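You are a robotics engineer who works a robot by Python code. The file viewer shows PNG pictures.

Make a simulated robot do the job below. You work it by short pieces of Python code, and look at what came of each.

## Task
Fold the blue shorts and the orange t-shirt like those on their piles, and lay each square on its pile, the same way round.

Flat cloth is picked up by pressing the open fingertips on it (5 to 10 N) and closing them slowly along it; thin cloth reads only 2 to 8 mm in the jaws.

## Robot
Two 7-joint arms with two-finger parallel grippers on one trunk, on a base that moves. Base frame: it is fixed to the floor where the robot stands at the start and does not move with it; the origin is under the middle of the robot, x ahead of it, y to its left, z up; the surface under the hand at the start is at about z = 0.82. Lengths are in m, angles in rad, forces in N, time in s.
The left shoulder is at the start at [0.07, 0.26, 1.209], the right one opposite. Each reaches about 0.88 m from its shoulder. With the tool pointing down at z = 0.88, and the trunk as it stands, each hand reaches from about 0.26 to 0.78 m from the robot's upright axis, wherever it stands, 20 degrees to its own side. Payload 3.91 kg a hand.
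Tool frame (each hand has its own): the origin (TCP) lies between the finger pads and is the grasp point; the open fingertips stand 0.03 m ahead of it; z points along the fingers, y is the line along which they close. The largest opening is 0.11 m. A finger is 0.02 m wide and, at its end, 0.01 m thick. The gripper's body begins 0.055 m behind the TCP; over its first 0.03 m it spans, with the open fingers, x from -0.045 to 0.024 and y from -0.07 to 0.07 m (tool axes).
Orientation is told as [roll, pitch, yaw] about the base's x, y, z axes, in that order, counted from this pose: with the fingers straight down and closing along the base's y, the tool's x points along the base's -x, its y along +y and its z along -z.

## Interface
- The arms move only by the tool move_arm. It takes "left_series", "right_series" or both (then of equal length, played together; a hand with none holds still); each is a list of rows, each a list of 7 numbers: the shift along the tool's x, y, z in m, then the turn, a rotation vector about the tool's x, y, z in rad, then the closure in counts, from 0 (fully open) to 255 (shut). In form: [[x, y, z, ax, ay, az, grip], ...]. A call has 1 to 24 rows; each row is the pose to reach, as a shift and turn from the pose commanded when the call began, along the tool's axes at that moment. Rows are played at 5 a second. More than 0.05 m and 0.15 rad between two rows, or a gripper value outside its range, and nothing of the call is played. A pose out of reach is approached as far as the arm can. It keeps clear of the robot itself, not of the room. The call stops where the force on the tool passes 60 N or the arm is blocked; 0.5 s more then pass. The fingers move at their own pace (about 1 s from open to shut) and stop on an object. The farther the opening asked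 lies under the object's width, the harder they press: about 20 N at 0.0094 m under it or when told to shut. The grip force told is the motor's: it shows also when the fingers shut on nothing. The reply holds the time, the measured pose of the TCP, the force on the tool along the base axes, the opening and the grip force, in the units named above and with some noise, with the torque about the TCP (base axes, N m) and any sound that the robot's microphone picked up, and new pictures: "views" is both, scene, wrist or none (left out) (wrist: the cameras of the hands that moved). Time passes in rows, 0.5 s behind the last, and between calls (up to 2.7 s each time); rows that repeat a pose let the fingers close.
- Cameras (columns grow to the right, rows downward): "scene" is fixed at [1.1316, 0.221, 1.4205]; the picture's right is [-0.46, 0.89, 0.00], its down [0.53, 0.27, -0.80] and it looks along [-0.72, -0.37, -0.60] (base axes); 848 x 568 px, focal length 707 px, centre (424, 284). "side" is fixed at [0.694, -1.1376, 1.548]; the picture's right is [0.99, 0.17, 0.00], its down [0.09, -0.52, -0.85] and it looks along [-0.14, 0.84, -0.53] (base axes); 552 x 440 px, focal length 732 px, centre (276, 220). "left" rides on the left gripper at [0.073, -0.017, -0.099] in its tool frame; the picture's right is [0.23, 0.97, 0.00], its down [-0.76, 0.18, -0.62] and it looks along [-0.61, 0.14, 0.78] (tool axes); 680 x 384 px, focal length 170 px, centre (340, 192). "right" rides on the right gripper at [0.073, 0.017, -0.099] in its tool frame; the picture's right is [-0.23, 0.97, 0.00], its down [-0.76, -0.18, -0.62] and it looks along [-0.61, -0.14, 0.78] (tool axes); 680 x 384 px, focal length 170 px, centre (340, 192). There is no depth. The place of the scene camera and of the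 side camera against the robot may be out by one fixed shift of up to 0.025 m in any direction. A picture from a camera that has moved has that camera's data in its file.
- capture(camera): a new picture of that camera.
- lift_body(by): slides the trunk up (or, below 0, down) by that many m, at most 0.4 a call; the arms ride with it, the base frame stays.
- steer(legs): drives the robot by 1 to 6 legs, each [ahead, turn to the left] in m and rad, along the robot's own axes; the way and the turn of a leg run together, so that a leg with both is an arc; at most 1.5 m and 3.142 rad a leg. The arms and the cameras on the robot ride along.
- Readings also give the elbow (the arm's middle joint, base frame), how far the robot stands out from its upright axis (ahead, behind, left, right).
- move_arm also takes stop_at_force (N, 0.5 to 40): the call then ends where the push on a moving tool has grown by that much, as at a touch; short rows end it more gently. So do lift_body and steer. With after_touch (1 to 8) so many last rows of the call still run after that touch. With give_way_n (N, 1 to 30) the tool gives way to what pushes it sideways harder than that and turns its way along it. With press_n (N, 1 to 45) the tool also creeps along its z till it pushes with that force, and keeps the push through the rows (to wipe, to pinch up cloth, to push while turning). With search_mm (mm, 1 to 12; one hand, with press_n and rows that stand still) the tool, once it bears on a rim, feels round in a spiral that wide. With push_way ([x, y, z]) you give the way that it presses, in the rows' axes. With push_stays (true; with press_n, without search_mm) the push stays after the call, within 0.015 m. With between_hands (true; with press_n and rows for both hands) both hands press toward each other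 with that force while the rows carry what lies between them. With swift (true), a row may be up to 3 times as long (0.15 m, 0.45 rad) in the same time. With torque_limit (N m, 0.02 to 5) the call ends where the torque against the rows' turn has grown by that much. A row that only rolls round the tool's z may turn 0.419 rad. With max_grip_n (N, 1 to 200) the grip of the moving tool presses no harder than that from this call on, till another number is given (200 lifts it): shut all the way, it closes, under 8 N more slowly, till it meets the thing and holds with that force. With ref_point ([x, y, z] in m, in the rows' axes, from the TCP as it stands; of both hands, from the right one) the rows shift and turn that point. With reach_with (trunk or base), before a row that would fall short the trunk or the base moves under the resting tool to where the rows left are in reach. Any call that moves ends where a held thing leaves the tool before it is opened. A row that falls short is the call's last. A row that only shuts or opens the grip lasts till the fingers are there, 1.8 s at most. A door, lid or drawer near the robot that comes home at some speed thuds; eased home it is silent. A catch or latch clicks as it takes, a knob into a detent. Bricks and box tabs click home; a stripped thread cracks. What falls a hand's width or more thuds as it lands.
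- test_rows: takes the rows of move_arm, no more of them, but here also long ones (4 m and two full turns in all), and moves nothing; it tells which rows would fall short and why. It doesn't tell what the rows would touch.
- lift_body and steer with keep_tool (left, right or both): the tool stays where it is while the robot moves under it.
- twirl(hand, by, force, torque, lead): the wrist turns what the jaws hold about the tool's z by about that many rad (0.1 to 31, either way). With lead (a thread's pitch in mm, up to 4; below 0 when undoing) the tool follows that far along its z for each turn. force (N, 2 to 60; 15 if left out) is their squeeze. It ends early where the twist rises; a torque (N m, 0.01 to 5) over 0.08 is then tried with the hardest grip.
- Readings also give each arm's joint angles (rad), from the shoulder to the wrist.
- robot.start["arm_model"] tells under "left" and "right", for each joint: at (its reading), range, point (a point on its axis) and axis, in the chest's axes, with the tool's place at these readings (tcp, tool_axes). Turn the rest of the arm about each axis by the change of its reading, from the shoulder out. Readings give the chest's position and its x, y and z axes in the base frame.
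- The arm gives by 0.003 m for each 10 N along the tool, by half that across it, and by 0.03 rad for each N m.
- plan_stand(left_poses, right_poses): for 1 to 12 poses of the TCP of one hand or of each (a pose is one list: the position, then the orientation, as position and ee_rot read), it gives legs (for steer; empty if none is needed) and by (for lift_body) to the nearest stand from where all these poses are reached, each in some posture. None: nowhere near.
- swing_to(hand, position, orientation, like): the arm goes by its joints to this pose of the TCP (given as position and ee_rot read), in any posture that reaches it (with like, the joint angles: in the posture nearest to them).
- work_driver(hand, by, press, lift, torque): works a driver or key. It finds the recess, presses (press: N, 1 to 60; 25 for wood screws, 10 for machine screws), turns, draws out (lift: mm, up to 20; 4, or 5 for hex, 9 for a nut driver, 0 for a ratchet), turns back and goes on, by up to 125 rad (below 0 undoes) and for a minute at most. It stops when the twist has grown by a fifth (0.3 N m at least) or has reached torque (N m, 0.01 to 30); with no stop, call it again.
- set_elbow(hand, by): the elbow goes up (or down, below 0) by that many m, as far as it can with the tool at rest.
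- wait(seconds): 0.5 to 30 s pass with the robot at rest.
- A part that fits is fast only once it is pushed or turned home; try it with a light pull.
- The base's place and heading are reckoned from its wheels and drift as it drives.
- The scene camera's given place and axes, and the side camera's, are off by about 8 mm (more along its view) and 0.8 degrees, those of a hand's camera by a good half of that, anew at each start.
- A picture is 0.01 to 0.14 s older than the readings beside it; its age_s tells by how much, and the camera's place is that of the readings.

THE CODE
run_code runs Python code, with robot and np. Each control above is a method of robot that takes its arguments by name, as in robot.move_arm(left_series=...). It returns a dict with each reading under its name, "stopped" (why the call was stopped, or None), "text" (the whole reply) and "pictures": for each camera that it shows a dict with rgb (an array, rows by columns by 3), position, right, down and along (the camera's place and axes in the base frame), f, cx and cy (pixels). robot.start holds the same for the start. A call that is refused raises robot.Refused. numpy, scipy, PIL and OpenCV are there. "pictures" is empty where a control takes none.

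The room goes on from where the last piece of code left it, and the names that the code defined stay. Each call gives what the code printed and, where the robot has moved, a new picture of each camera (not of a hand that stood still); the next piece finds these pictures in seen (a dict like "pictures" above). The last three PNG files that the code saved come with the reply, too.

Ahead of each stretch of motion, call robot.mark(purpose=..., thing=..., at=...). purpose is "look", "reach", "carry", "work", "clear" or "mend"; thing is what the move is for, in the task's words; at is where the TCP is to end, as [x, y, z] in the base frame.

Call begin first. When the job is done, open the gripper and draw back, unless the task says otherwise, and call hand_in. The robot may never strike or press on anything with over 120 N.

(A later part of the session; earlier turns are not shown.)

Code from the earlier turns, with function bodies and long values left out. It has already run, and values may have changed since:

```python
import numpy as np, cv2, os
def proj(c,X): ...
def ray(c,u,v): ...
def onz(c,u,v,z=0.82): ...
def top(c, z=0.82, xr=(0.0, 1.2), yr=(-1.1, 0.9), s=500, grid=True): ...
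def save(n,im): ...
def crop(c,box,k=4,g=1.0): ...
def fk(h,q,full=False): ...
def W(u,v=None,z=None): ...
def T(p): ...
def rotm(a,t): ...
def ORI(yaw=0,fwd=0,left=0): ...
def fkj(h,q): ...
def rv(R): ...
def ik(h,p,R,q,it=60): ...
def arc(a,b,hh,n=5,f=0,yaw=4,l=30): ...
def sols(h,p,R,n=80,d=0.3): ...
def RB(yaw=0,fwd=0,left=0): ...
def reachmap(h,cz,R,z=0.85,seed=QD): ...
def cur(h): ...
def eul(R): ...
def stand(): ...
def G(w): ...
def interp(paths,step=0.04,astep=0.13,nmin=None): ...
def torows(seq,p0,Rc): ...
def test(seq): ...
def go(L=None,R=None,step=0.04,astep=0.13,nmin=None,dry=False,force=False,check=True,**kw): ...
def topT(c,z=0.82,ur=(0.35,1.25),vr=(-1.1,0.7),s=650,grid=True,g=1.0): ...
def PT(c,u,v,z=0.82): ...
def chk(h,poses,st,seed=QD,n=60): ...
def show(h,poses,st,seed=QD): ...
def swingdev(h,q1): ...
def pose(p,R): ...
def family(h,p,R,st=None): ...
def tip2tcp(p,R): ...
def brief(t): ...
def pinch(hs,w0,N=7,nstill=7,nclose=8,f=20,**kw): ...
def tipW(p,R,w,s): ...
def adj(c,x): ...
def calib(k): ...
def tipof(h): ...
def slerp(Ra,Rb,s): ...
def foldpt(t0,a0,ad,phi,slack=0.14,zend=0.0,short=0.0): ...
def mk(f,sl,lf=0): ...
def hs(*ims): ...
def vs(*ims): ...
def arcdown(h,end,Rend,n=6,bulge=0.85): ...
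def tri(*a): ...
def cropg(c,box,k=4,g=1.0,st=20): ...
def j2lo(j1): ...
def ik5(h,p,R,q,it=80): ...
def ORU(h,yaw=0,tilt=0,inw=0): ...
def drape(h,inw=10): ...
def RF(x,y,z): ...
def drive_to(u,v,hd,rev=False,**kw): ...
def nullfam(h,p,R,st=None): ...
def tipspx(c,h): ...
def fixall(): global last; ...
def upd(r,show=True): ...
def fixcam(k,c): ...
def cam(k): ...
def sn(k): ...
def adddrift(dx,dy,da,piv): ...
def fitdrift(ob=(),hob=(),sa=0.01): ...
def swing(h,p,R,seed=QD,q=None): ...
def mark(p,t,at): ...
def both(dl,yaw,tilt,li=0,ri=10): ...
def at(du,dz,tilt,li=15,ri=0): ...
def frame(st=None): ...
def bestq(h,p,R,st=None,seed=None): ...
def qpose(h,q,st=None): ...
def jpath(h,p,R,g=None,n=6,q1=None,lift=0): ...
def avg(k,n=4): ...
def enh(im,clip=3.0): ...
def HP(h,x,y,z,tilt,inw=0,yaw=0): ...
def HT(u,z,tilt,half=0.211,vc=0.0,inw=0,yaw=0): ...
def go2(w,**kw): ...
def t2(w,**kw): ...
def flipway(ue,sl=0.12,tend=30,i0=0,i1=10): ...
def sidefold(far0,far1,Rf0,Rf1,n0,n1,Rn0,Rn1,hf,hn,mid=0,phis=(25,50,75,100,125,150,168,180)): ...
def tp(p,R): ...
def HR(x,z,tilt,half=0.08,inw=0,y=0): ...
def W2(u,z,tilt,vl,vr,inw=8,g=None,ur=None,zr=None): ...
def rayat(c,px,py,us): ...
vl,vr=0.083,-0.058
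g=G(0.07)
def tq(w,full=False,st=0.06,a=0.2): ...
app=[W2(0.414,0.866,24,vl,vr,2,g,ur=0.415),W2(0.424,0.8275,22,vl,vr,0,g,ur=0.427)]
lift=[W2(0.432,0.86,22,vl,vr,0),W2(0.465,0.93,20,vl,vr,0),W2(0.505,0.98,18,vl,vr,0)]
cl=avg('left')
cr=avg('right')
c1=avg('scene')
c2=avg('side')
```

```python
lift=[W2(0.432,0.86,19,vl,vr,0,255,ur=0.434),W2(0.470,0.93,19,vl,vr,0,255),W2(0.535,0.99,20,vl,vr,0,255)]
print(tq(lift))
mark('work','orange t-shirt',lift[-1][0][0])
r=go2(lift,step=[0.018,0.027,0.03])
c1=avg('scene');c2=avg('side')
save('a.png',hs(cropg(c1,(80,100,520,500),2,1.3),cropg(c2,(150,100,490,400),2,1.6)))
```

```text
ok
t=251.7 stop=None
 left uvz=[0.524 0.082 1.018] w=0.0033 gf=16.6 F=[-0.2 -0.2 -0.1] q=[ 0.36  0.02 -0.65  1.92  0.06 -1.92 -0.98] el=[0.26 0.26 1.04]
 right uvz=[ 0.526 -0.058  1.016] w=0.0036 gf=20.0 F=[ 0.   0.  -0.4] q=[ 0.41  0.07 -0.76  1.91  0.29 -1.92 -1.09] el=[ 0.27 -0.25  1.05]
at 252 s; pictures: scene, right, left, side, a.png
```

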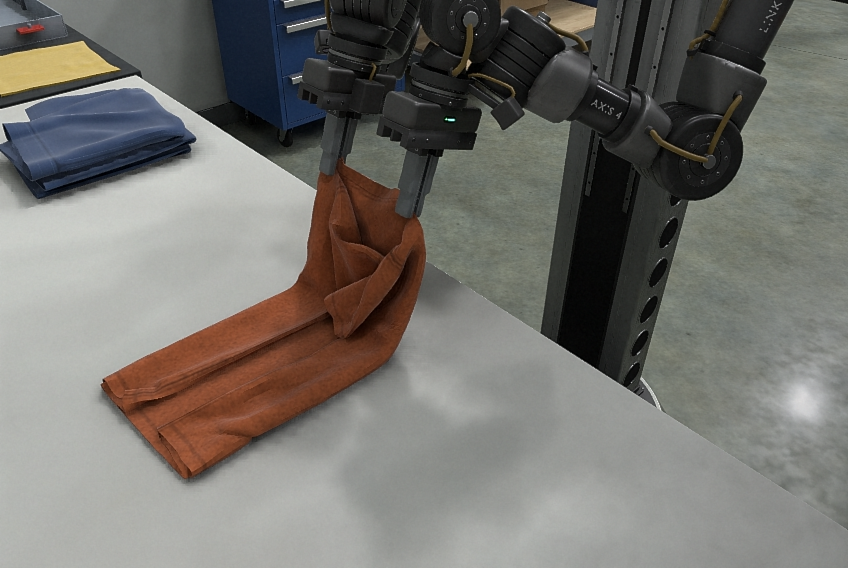

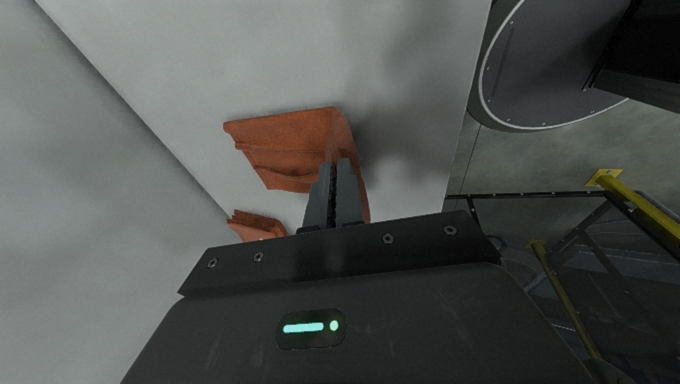

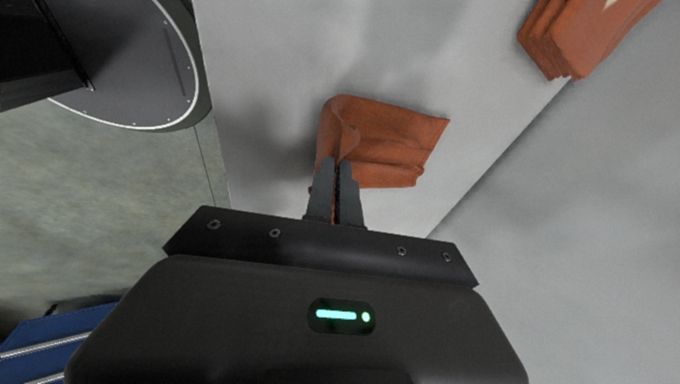

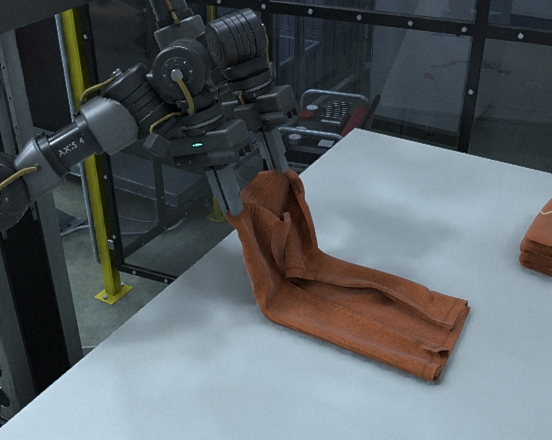

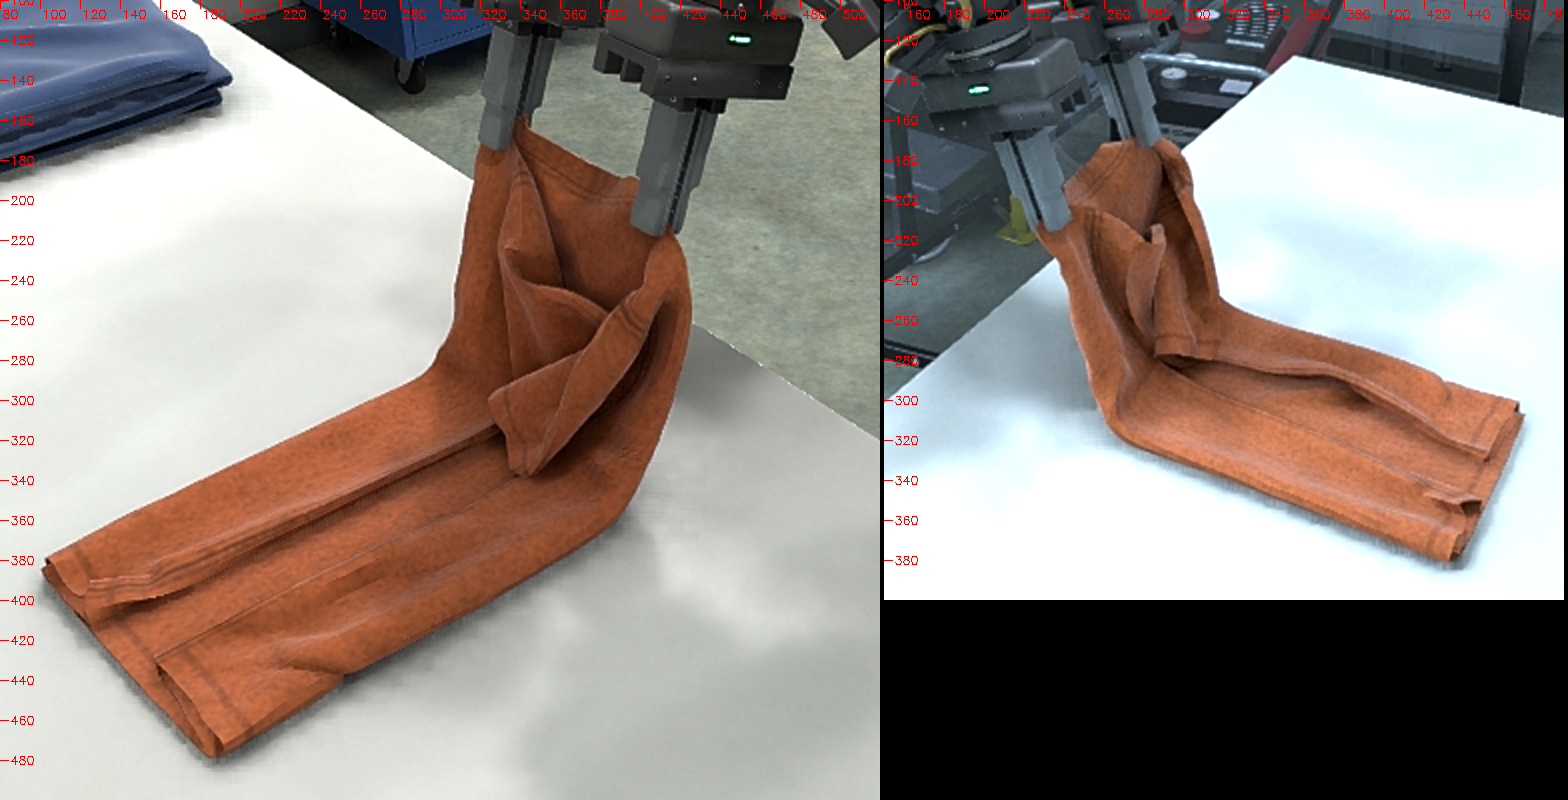

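```python
u0=stand()[0]
for U0 in (0.26,0.29):
    D=U0-u0
    for tl in (0,-8):
        w=[W2(0.67-D,0.99,20,vl,vr,0),W2(0.75-D,0.925,12,vl,vr,0),W2(0.81-D,0.87,3,vl,vr,0),W2(0.832-D,0.845,tl,vl,vr,0),W2(0.875-D,0.842,tl+3,vl,vr,0),W2(0.875-D,0.89,8,vl,vr,0)]
        print(U0,tl,tq(w))
```

```text
0.26 0 left : row 2 (row 2: the arm would meet the robot's body; short by 0.021 m and 0.0 rad | right : row 2 (row 2: the arm would meet the robot's body; short by 0.023 m and 0.0 rad
0.26 -8 left : row 2 (row 2: the arm would meet the robot's body; short by 0.021 m and 0.0 rad | right : row 2 (row 2: the arm would meet the robot's body; short by 0.023 m and 0.0 rad
0.29 0 left : row 2, 3, 4 (row 2: the arm would meet the robot's body; short by 0.009 m and 0.0 rad | right : row 2, 3, 4 (row 2: the arm would meet the robot's body; short by 0.009 m and 0.0 rad
0.29 -8 left : row 2, 3, 4 (row 2: the arm would meet the robot's body; short by 0.009 m and 0.0 rad | right : row 2, 3, 4 (row 2: the arm would meet the robot's body; short by 0.009 m and 0.0 rad
at 252 s; pictures: scene, side
```

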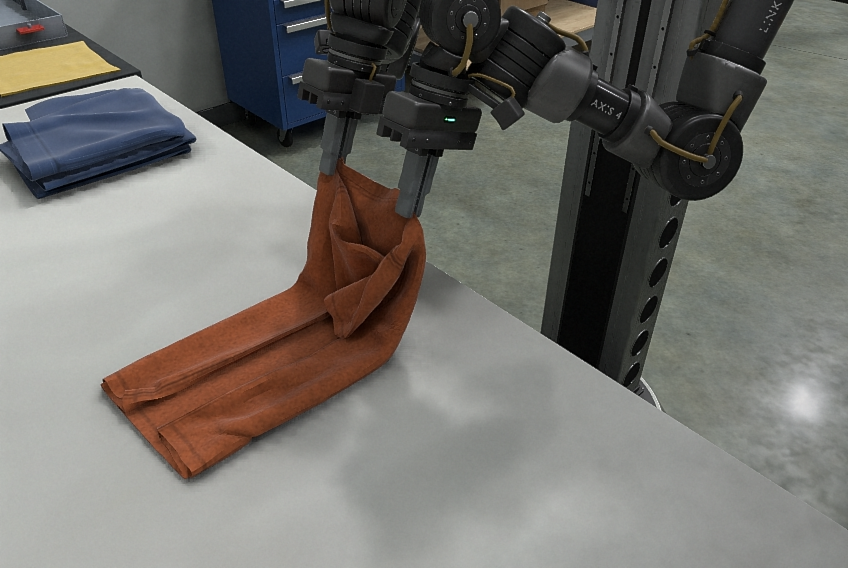

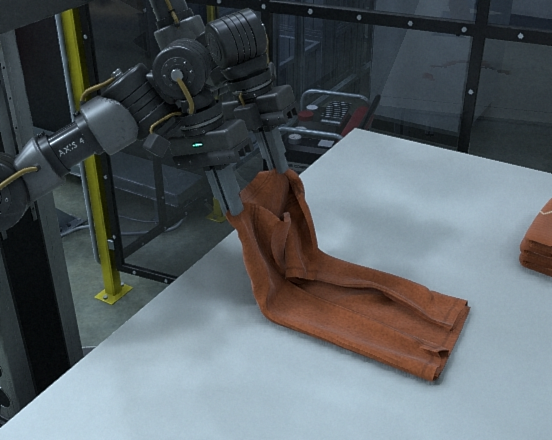

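```python
mark('work','orange t-shirt',[0.674,0.083,1.018])
r=upd(robot.steer(legs=[[0.145,0.0]]));print(np.round(stand(),3),tipof('left'),tipof('right'))
c1=avg('scene');c2=avg('side')
for c in (c1,c2):
    for h in ('left','right'): print(h,tipspx(c,h))
save('a.png',hs(cropg(c1,(80,160,440,500),3,1.3),cropg(c2,(220,140,490,400),3,1.6)))
```

```text
t=253.9 stop=None
 left uvz=[0.672 0.08  1.018] w=0.0033 gf=16.4 F=[-0.5  0.  -0.1] q=[ 0.36  0.02 -0.65  1.92  0.06 -1.92 -0.98] el=[0.41 0.26 1.04]
 right uvz=[ 0.672 -0.06   1.016] w=0.0036 gf=20.1 F=[-0.2 -0.1 -0.6] q=[ 0.41  0.07 -0.76  1.91  0.29 -1.92 -1.09] el=[ 0.42 -0.26  1.05]
[ 0.178  0.014 -0.127  1.388] [0.68200823 0.08002544 0.98927802] [ 0.68233792 -0.06029065  0.98781742]
left [[293.2, 265.7], [303.7, 264.4]]
right [[231.6, 213.4], [221.0, 214.1]]
left [[368.6, 194.2], [360.8, 194.7]]
right [[319.0, 240.4], [327.5, 240.2]]
at 255 s; pictures: scene, right, left, side, a.png
```

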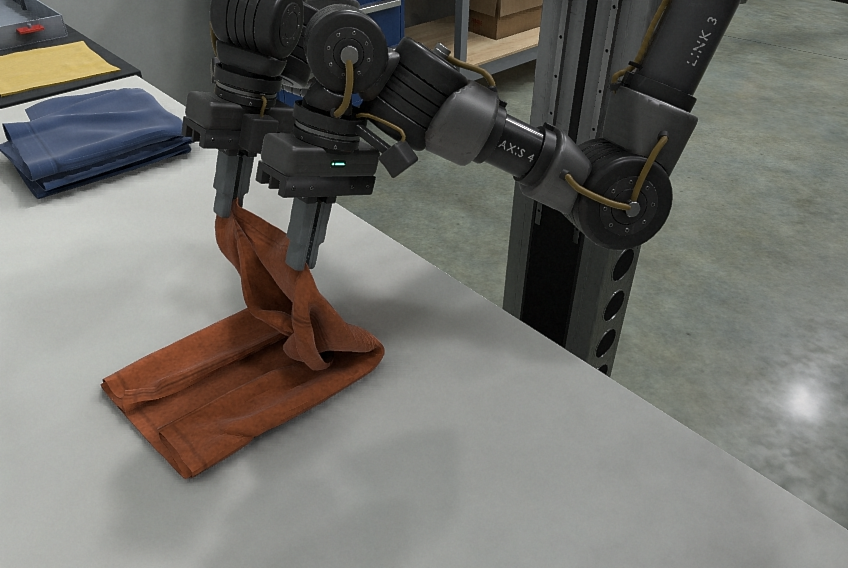

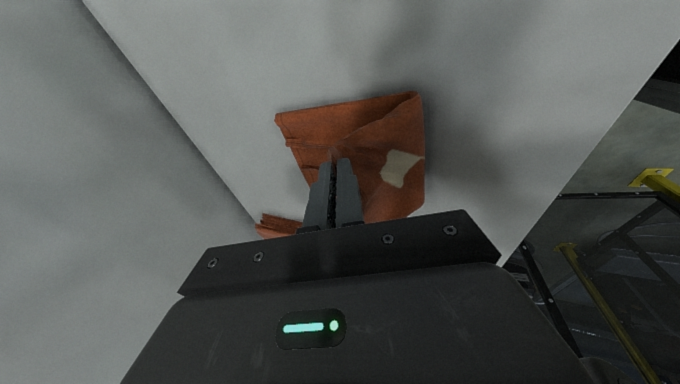

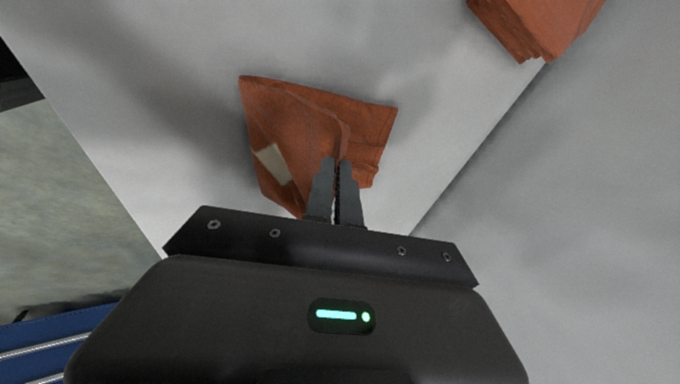

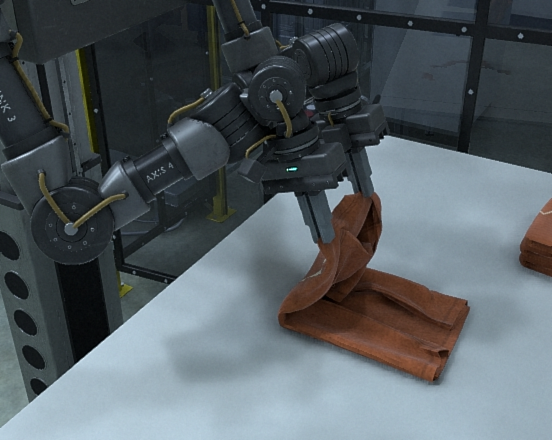

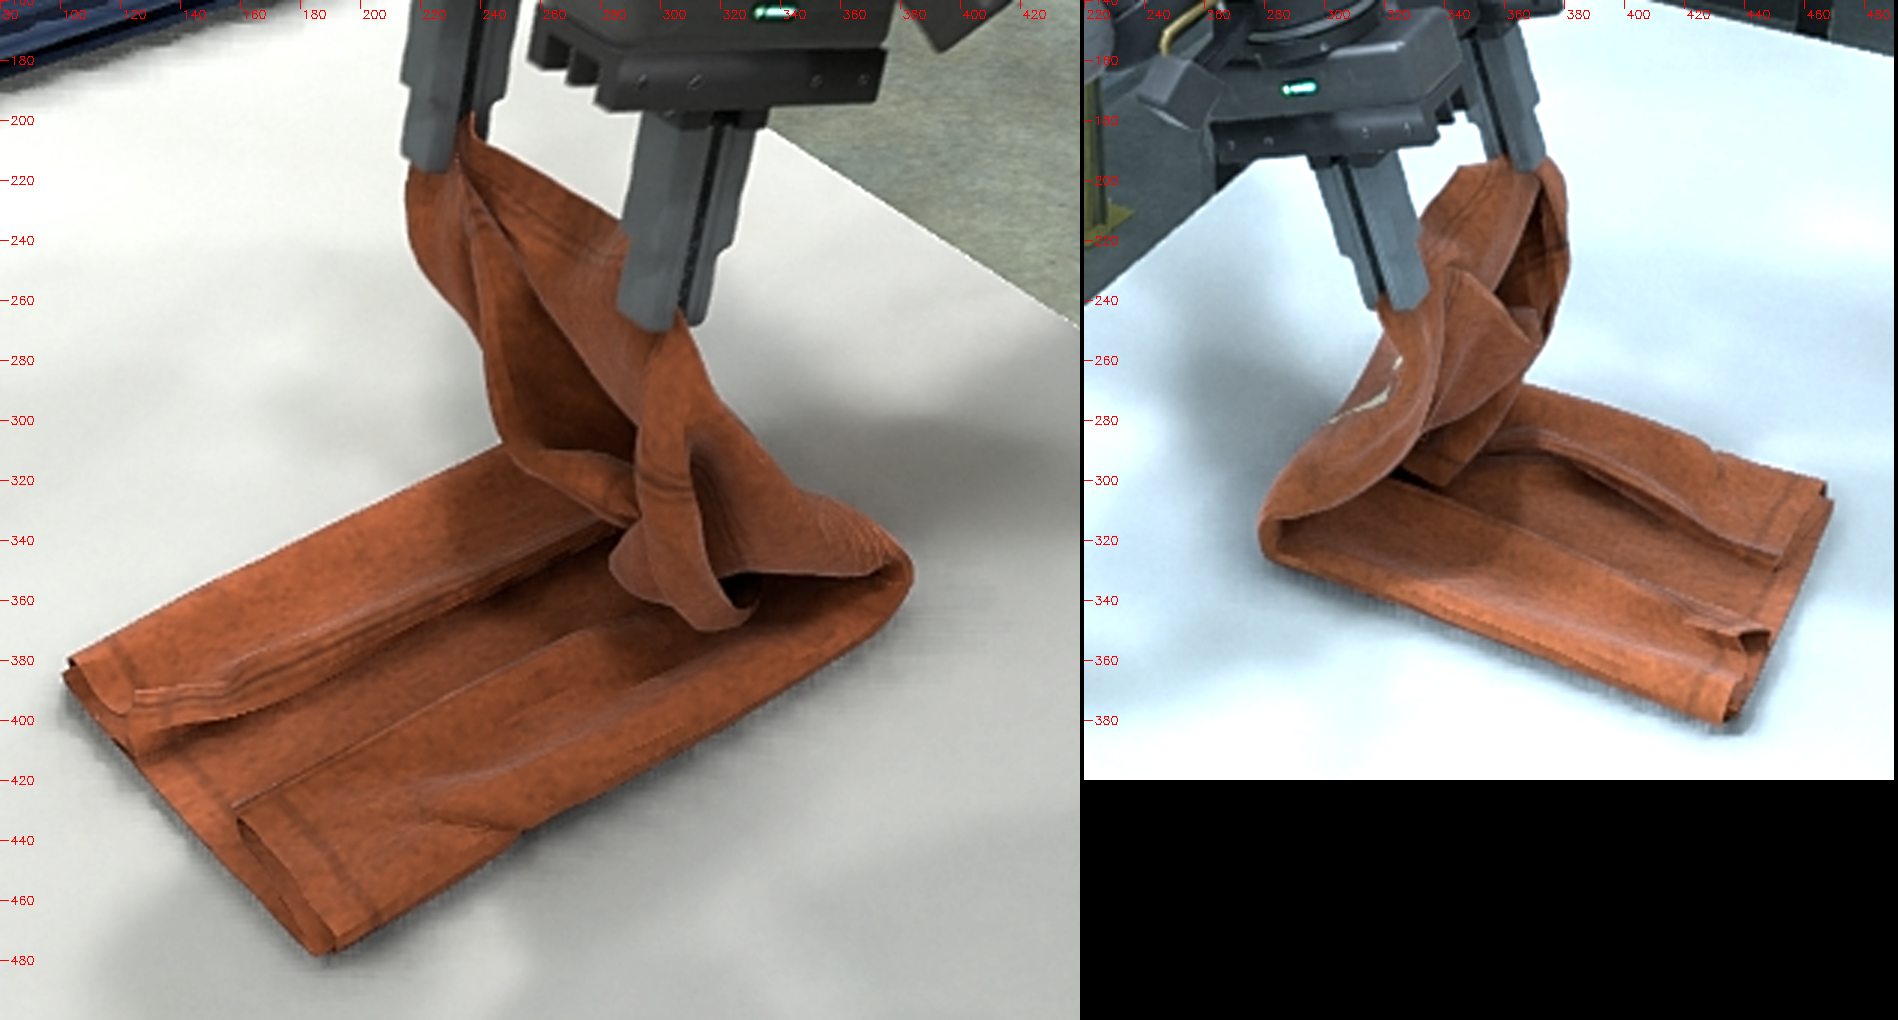

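```python
cl=avg('left');cr=avg('right')
fitdrift([('scene','left',1,(294.5,266.5)),('scene','right',-1,(222.5,214.5)),('side','left',1,(369.5,194.5)),('side','right',-1,(328.5,240.5))],sa=0.02)
cl=avg('left');cr=avg('right')
print('fold L',PT(c1,384,352,0.835),PT(cl,240,77,0.835),'fold R',PT(c2,279,318,0.835),PT(cr,420,94,0.835))
print('hem L',PT(c1,187,478,0.823),PT(cl,398,108,0.828),PT(c2,469,307,0.823),'hem R',PT(c1,102,385,0.823),PT(c2,436,380,0.823),PT(cr,275,114,0.828))
print('sleeve',PT(c1,318,369,0.835),PT(c1,318,369,0.85),PT(c1,283,348,0.84),PT(c2,340,302,0.835), tri((c1,283,348),(c2,340,302)))
save('a.png',vs(cropg(cl,(220,0,620,230),4,1.4),cropg(cr,(220,70,460,250),4,1.5)))
save('b.png',hs(topT(cl,0.83,(0.55,1.2),(-0.15,0.5),1200,g=1.3),topT(cr,0.83,(0.55,1.2),(-0.15,0.5),1200,g=1.3)))
```

```text
drift [-0.      0.0024] -0.06 [-0.2  0.1 -0.4  0.2 -0.3 -0.6 -0.3 -0.7  0.   0.  -0.1]
fold L [0.599 0.109 0.835] [0.6   0.11  0.835] fold R [ 0.62  -0.073  0.835] [ 0.621 -0.071  0.835]
hem L [0.857 0.103 0.823] [0.849 0.11  0.828] [0.857 0.108 0.823] hem R [ 0.865 -0.083  0.823] [ 0.866 -0.07   0.823] [ 0.869 -0.078  0.828]
sleeve [0.674 0.079 0.835] [0.682 0.092 0.85 ] [0.685 0.025 0.84 ] [0.683 0.006 0.835] (array([0.68 , 0.014, 0.828]), np.float64(0.0005))
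at 255 s; pictures: a.png, b.png
```

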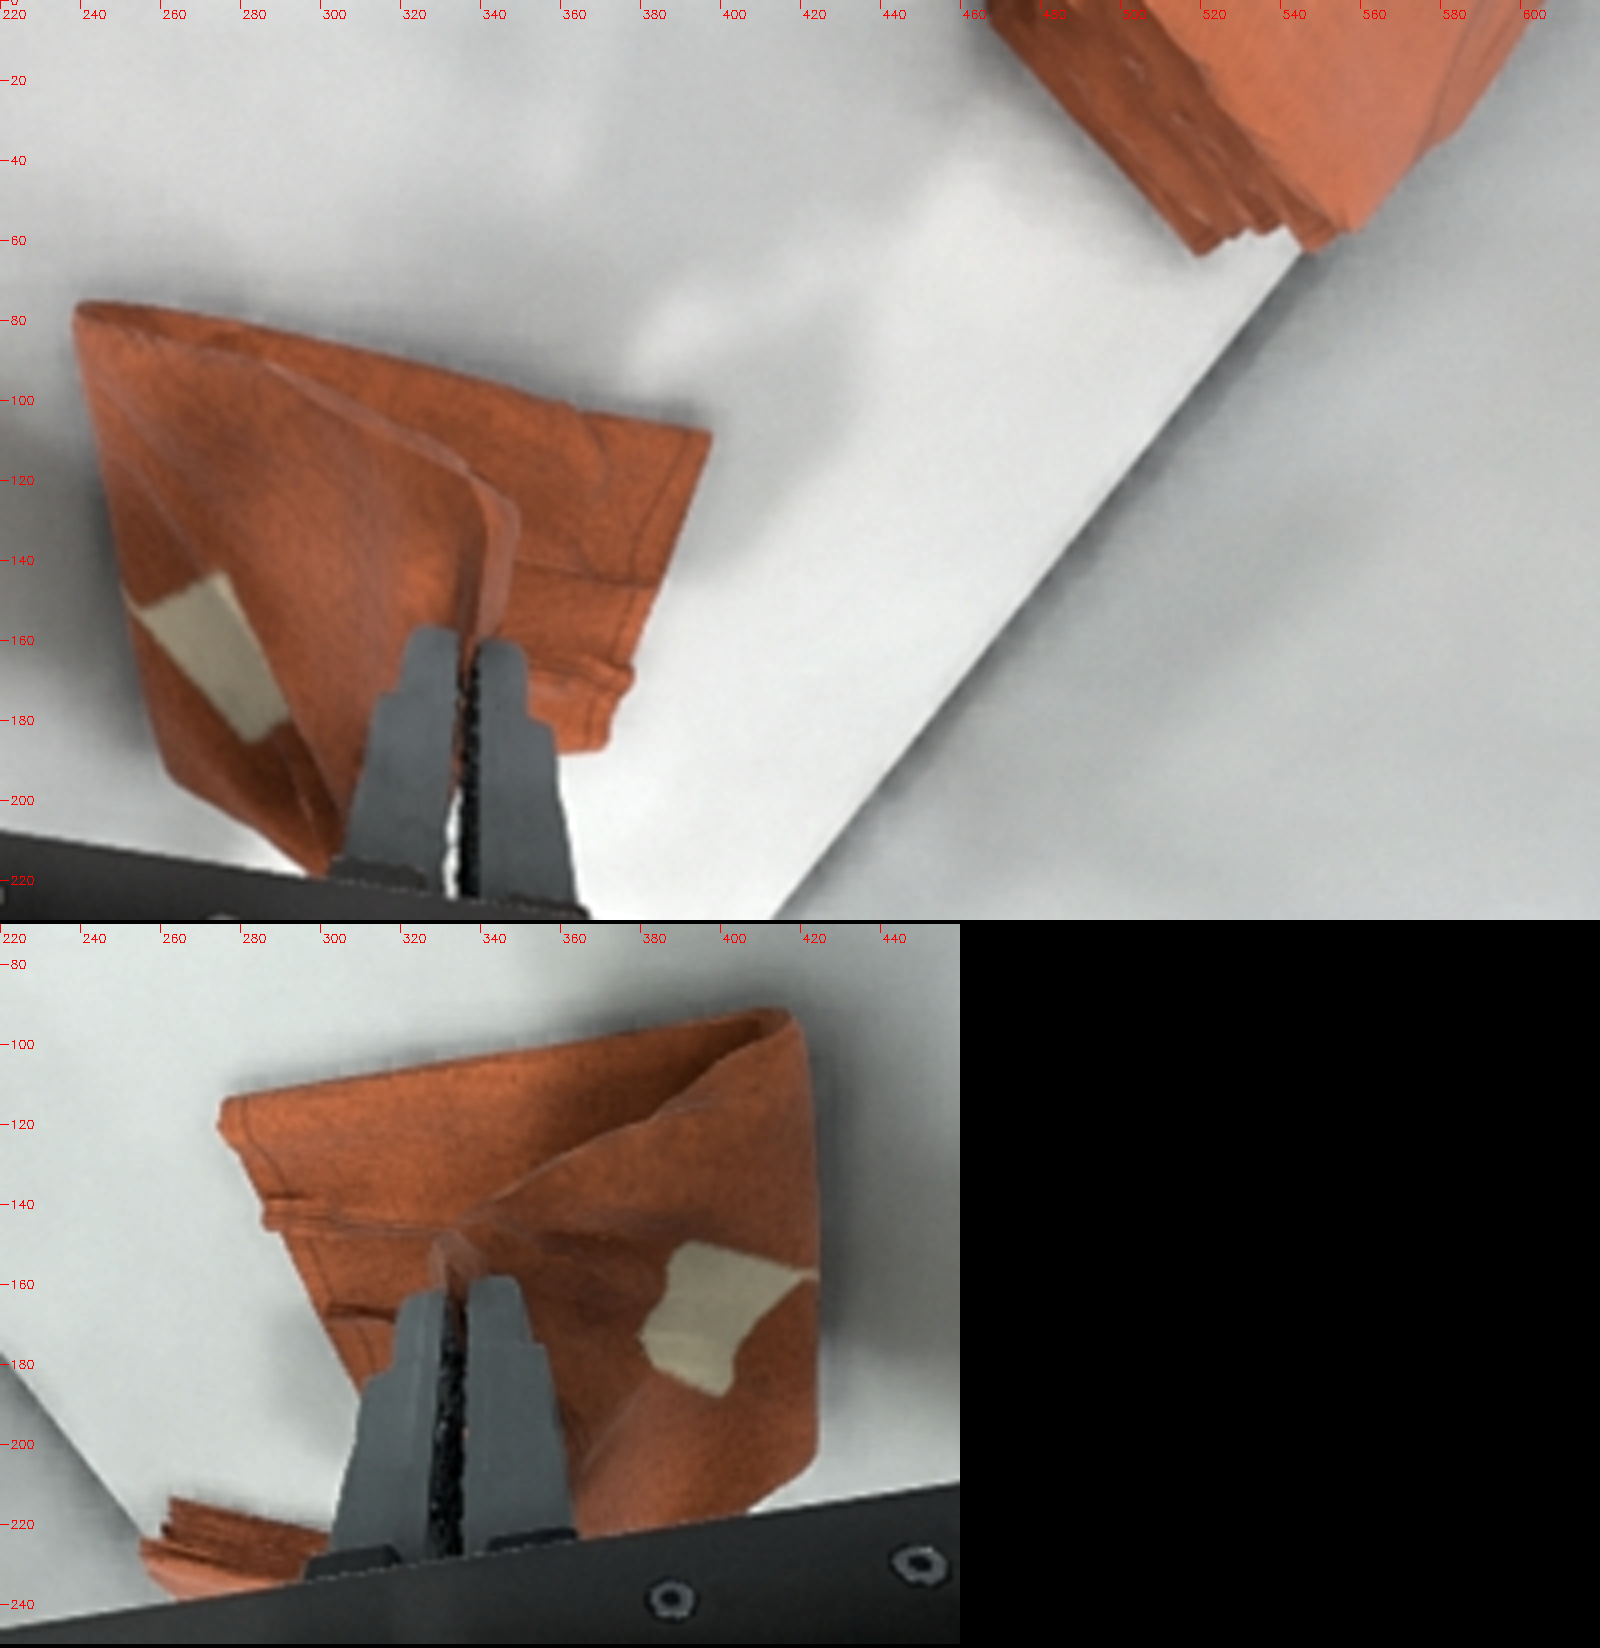

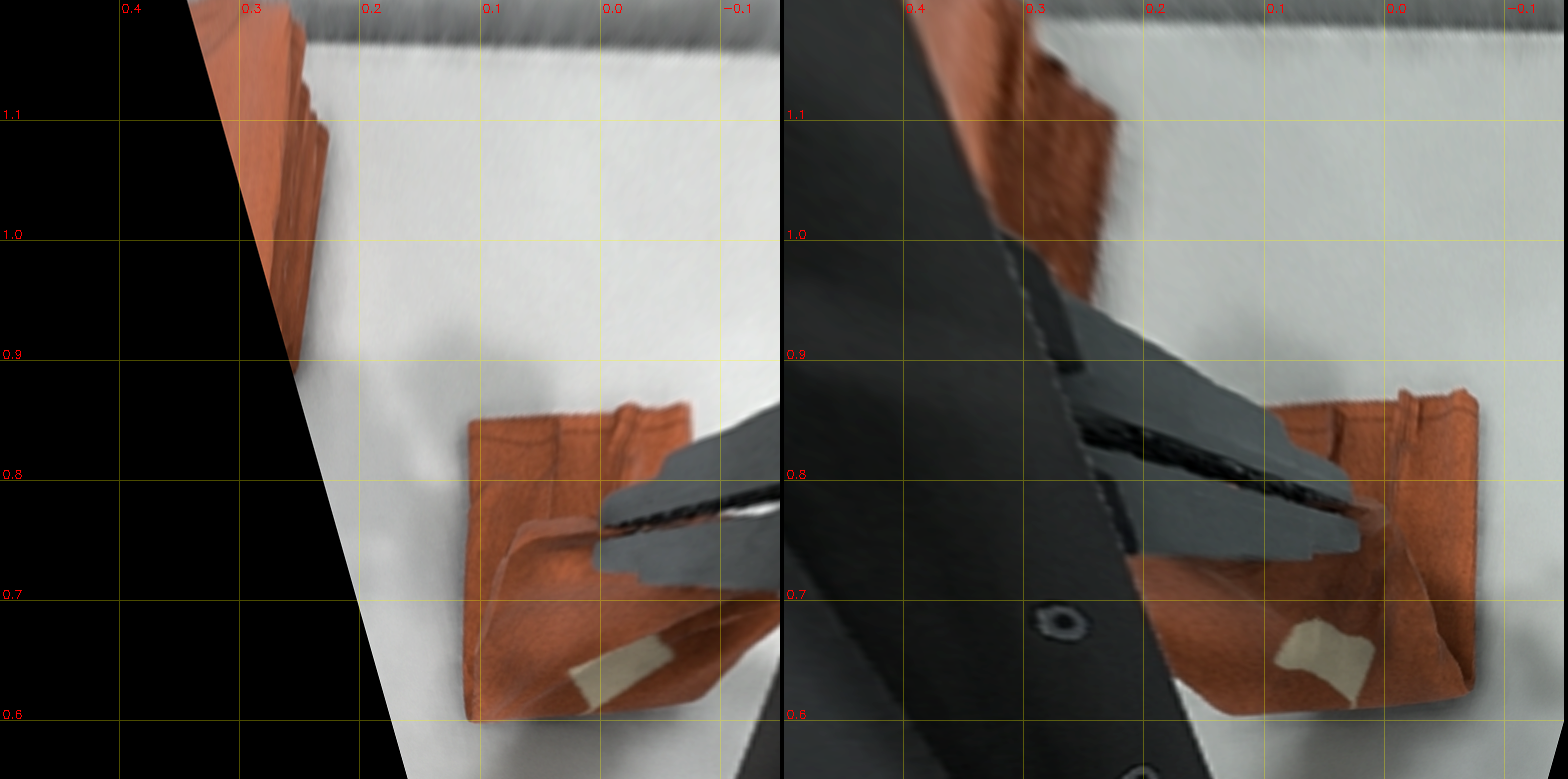

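```python
vl,vr=0.084,-0.060
w=[W2(0.72,0.965,19,vl,vr,0,255,ur=0.722),W2(0.755,0.93,16,vl,vr,0,255,ur=0.76)]
print(tq(w))
mark('work','orange t-shirt',w[-1][0][0])
r=go2(w,step=0.025)
if r is not None and not r['stopped']:
    r=upd(robot.steer(legs=[[0.105,0.0]],keep_tool='both'));print(np.round(stand(),3),tipof('left'),tipof('right'))
c1=avg('scene');c2=avg('side')
for c in (c1,c2):
    for h in ('left','right'): print(h,tipspx(c,h))
save('a.png',hs(cropg(c1,(80,220,420,500),3,1.3),cropg(c2,(250,180,490,400),3,1.6)))
```

```text
ok
t=256.8 stop=None
 left uvz=[0.747 0.084 0.958] w=0.0033 gf=16.5 F=[-0.6 -0.   0.2] q=[ 0.44 -0.08 -0.49  1.52  0.04 -1.69 -1.12] el=[0.43 0.23 1.06]
 right uvz=[ 0.752 -0.06   0.959] w=0.0036 gf=20.1 F=[-0.2 -0.2 -0.3] q=[ 0.46 -0.08 -0.55  1.49  0.26 -1.68 -1.28] el=[ 0.44 -0.2   1.06]
t=259.9 stop=None
 left uvz=[0.748 0.084 0.959] w=0.0033 gf=16.9 F=[-0.6 -0.1 -0.1] q=[ 0.25  0.04 -0.65  1.87  0.04 -1.83 -0.96] el=[0.47 0.27 1.03]
 right uvz=[ 0.754 -0.059  0.958] w=0.0036 gf=19.9 F=[-0.4 -0.1 -0.1] q=[ 0.3   0.08 -0.75  1.85  0.27 -1.82 -1.09] el=[ 0.49 -0.25  1.03]
[0.287 0.016 0.042 1.388] [0.75647103 0.084003   0.92975181] [ 0.76193464 -0.05919885  0.9292767 ]
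left [[240.9, 345.5], [252.3, 342.3]]
right [[179.2, 283.2], [167.9, 285.3]]
left [[412.7, 239.7], [404.5, 239.4]]
right [[369.9, 291.2], [379.0, 291.9]]
at 260 s; pictures: scene, right, left, side, a.png
```

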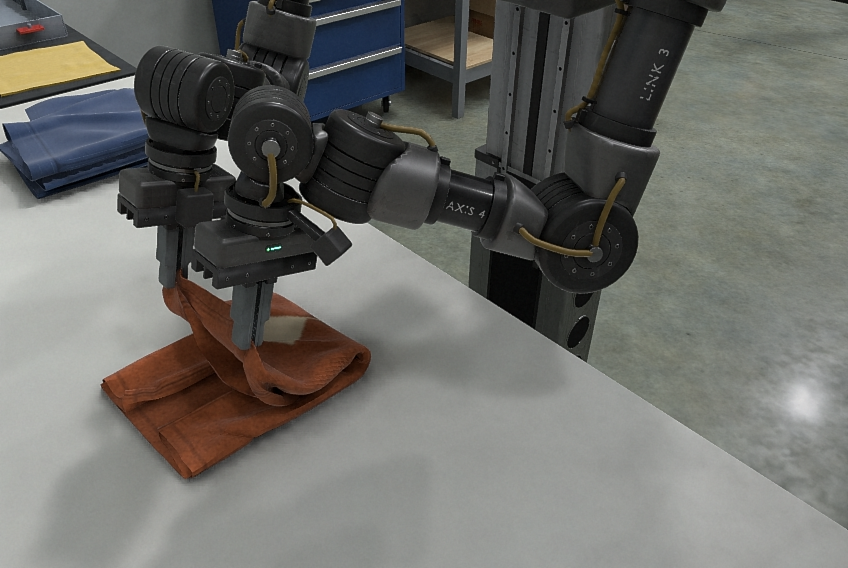

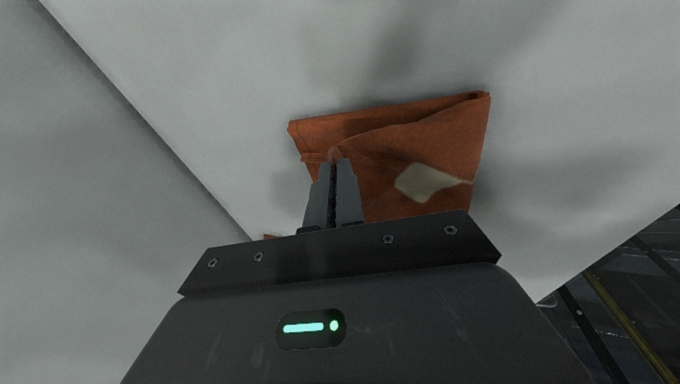

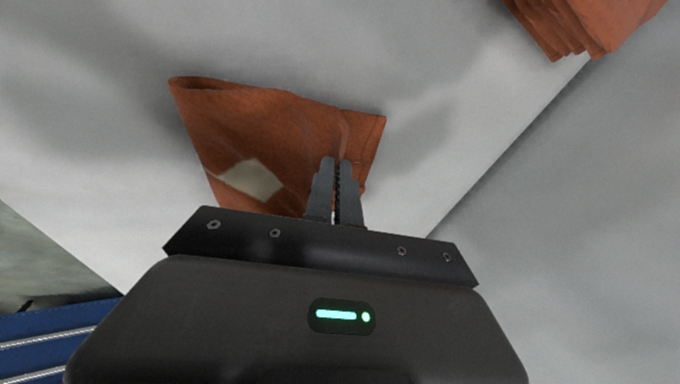

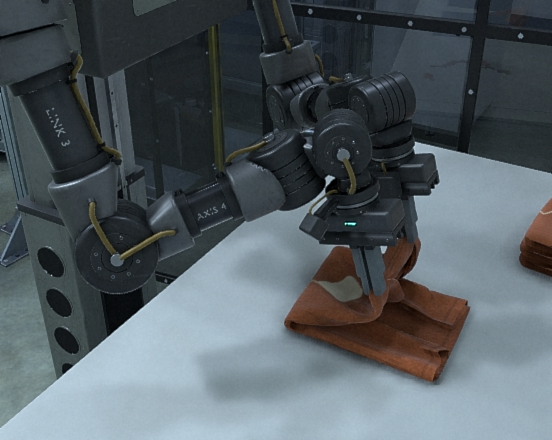

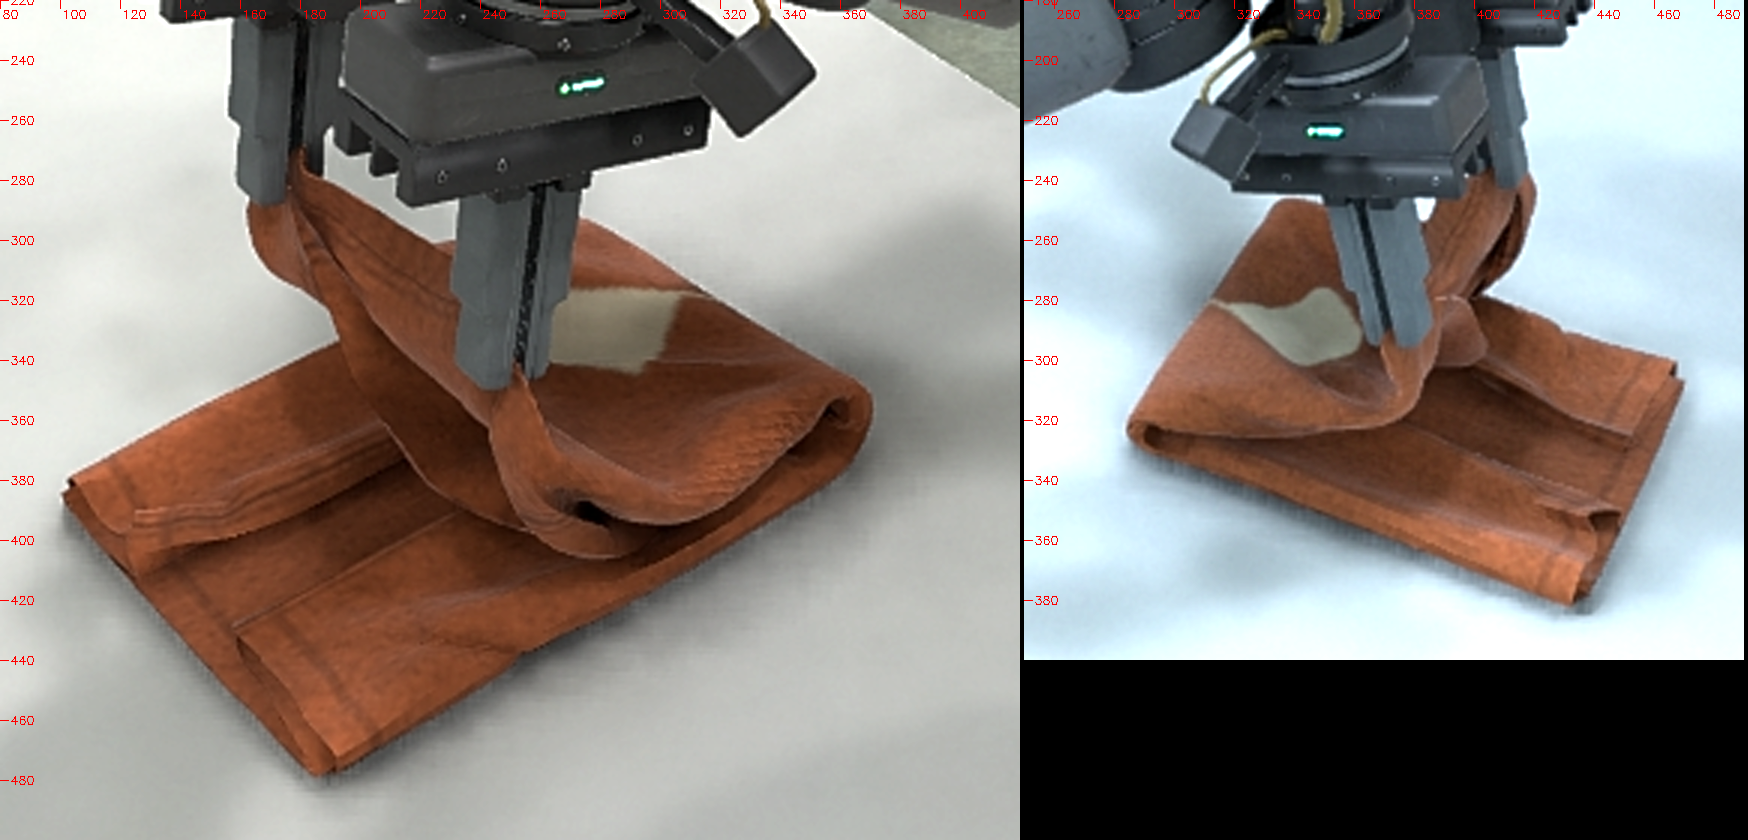

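```python
fitdrift([('scene','left',1,(241.3,346)),('scene','right',-1,(168,285.3)),('side','right',1,(369.8,292)),('side','right',-1,(379,292.8)),('side','left',1,(412.7,240))],sa=0.02)
print('fold L',PT(c1,370,356,0.835),'fold R',PT(c2,284.5,324,0.833))
w=[W2(0.795,0.892,8,vl,vr,0,255,ur=0.802),W2(0.820,0.860,0,vl,vr,0,255,ur=0.830),W2(0.828,0.846,-7,vl,vr,0,255,ur=0.839)]
w2=[W2(0.87,0.84,-5,vl,vr,0,G(0.026),ur=0.88),W2(0.87,0.89,5,vl,vr,0,G(0.03),ur=0.88)]
print(tq(w+w2))
mark('work','orange t-shirt',w[-1][0][0])
r=go2(w,step=0.02,astep=0.08)
c1=avg('scene');c2=avg('side');cl=avg('left');cr=avg('right')
save('a.png',hs(cropg(c1,(70,260,400,500),3,1.3),cropg(c2,(260,210,500,400),3,1.6)))
```

```text
drift [-0.     -0.0008] 0.07 [-0.3 -0.4 -0.2  0.   0.1 -0.5 -0.  -0.6 -0.1 -0.2 -0.  -0.   0.1]
fold L [0.616 0.103 0.835] fold R [ 0.633 -0.079  0.833]
ok
t=262.0 stop=None
 left uvz=[0.832 0.084 0.876] w=0.0033 gf=16.6 F=[-0.4 -0.1  0.7] q=[ 0.51 -0.21 -0.27  1.07  0.01 -1.73 -1.24] el=[0.56 0.19 1.08]
 right uvz=[ 0.843 -0.06   0.876] w=0.0039 gf=19.8 F=[-0.2 -0.1  1. ] q=[ 0.55 -0.22 -0.3   1.    0.18 -1.7  -1.39] el=[ 0.57 -0.16  1.09]
at 263 s; pictures: scene, right, left, side, a.png
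```

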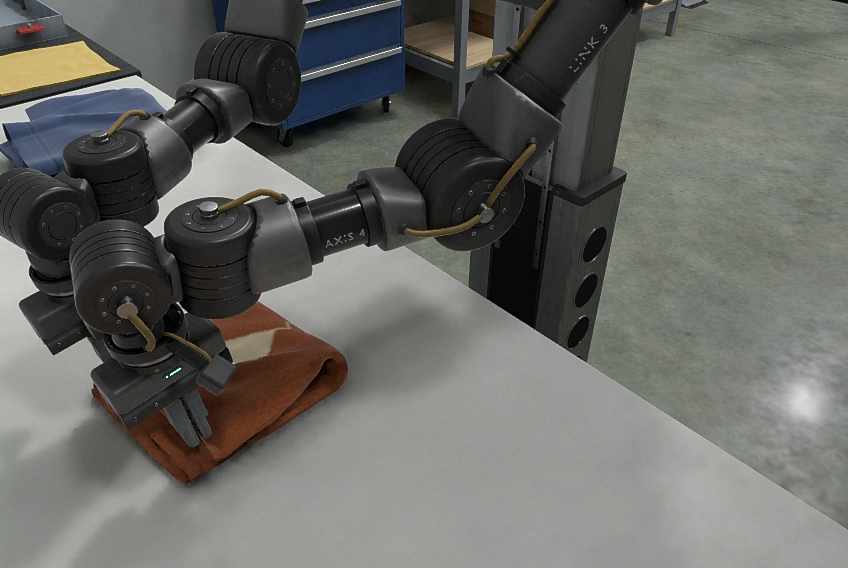

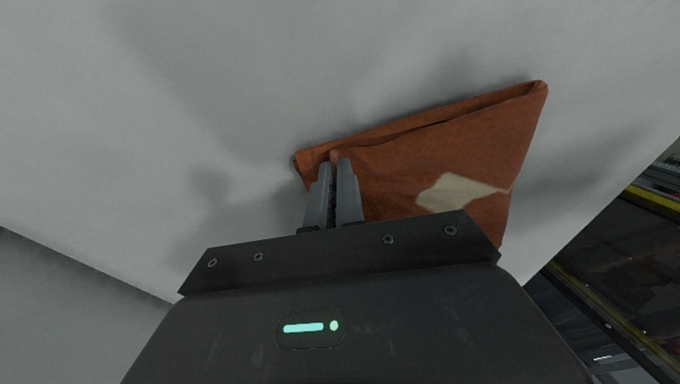

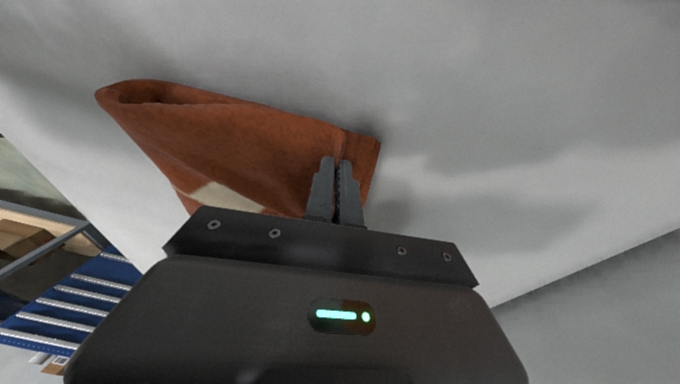

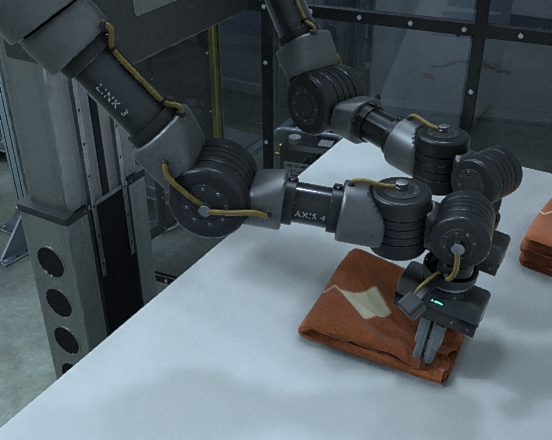

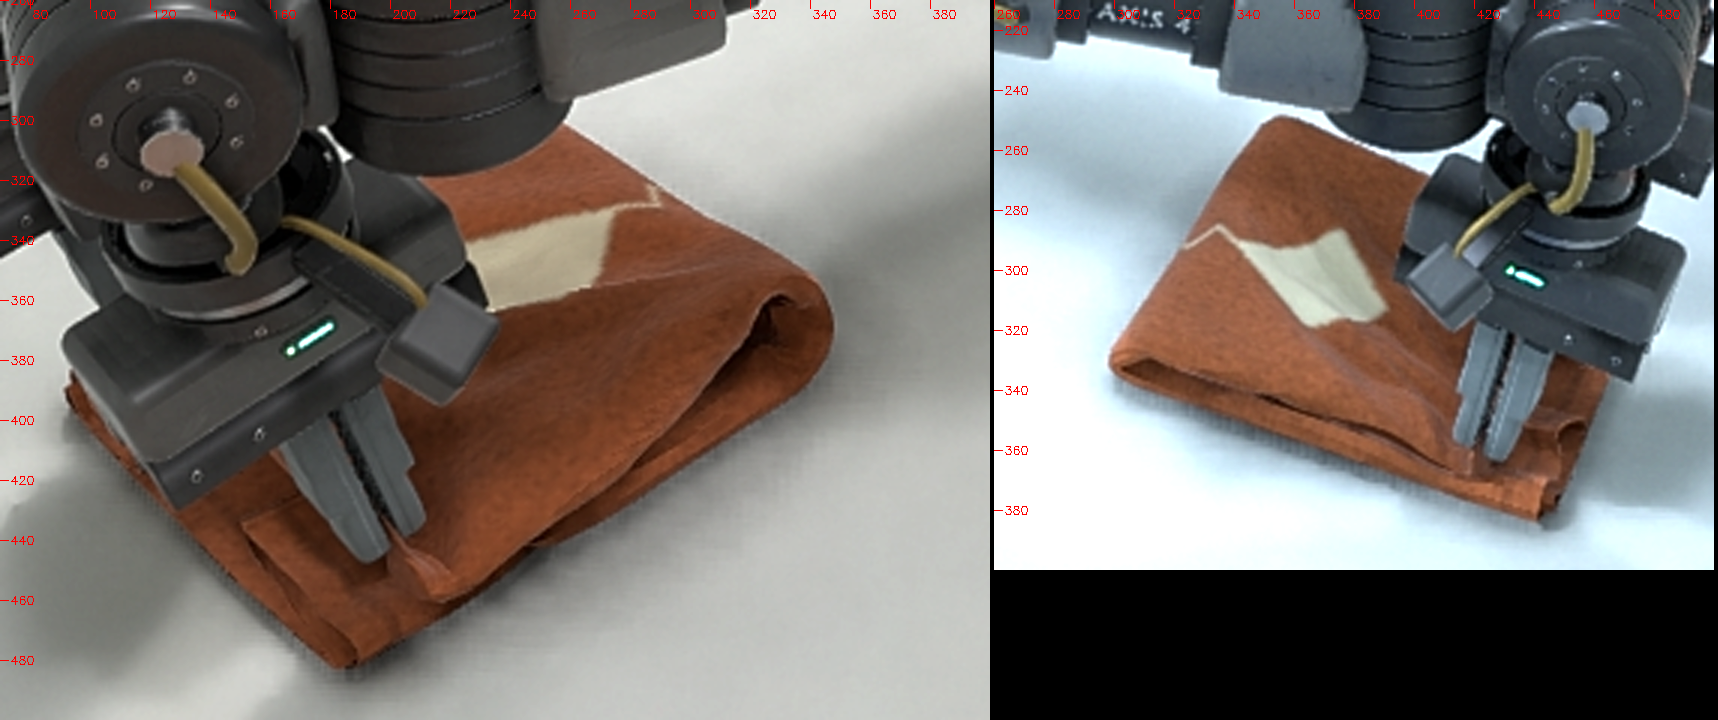

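```python
print('fold L',tri((c1,347.5,369),(cl,95,95)),PT(c1,347.5,369,0.838),PT(cl,95,95,0.838),'fold R',PT(c2,299,332,0.833),PT(cr,548,88,0.833))
print('hem L',PT(c1,184,482,0.823),PT(cl,380,141,0.828),'hem R',PT(c1,92,392,0.823),PT(c2,443,382,0.823),PT(cr,294,157,0.828))
print(tipof('left'),tipof('right'))
save('a.png',vs(cropg(cl,(80,60,400,230),4,1.5),cropg(cr,(270,60,570,250),4,1.5)))
save('b.png',hs(topT(c2,0.84,(0.58,0.92),(-0.12,0.15),2200,g=1.5),topT(cl,0.84,(0.58,0.92),(-0.12,0.15),2200,g=1.5),topT(cr,0.84,(0.58,0.92),(-0.12,0.15),2200,g=1.5)))
```

```text
fold L (array([0.653, 0.104, 0.854]), np.float64(0.0107)) [0.65  0.105 0.838] [0.614 0.085 0.838] fold R [ 0.66  -0.085  0.833] [ 0.655 -0.075  0.833]
hem L [0.862 0.106 0.823] [0.857 0.109 0.828] hem R [ 0.878 -0.08   0.823] [ 0.875 -0.069  0.823] [ 0.878 -0.073  0.828]
[0.8284575  0.08369374 0.84632298] [ 0.83914234 -0.06024353  0.84662298]
at 263 s; pictures: a.png, b.png
```

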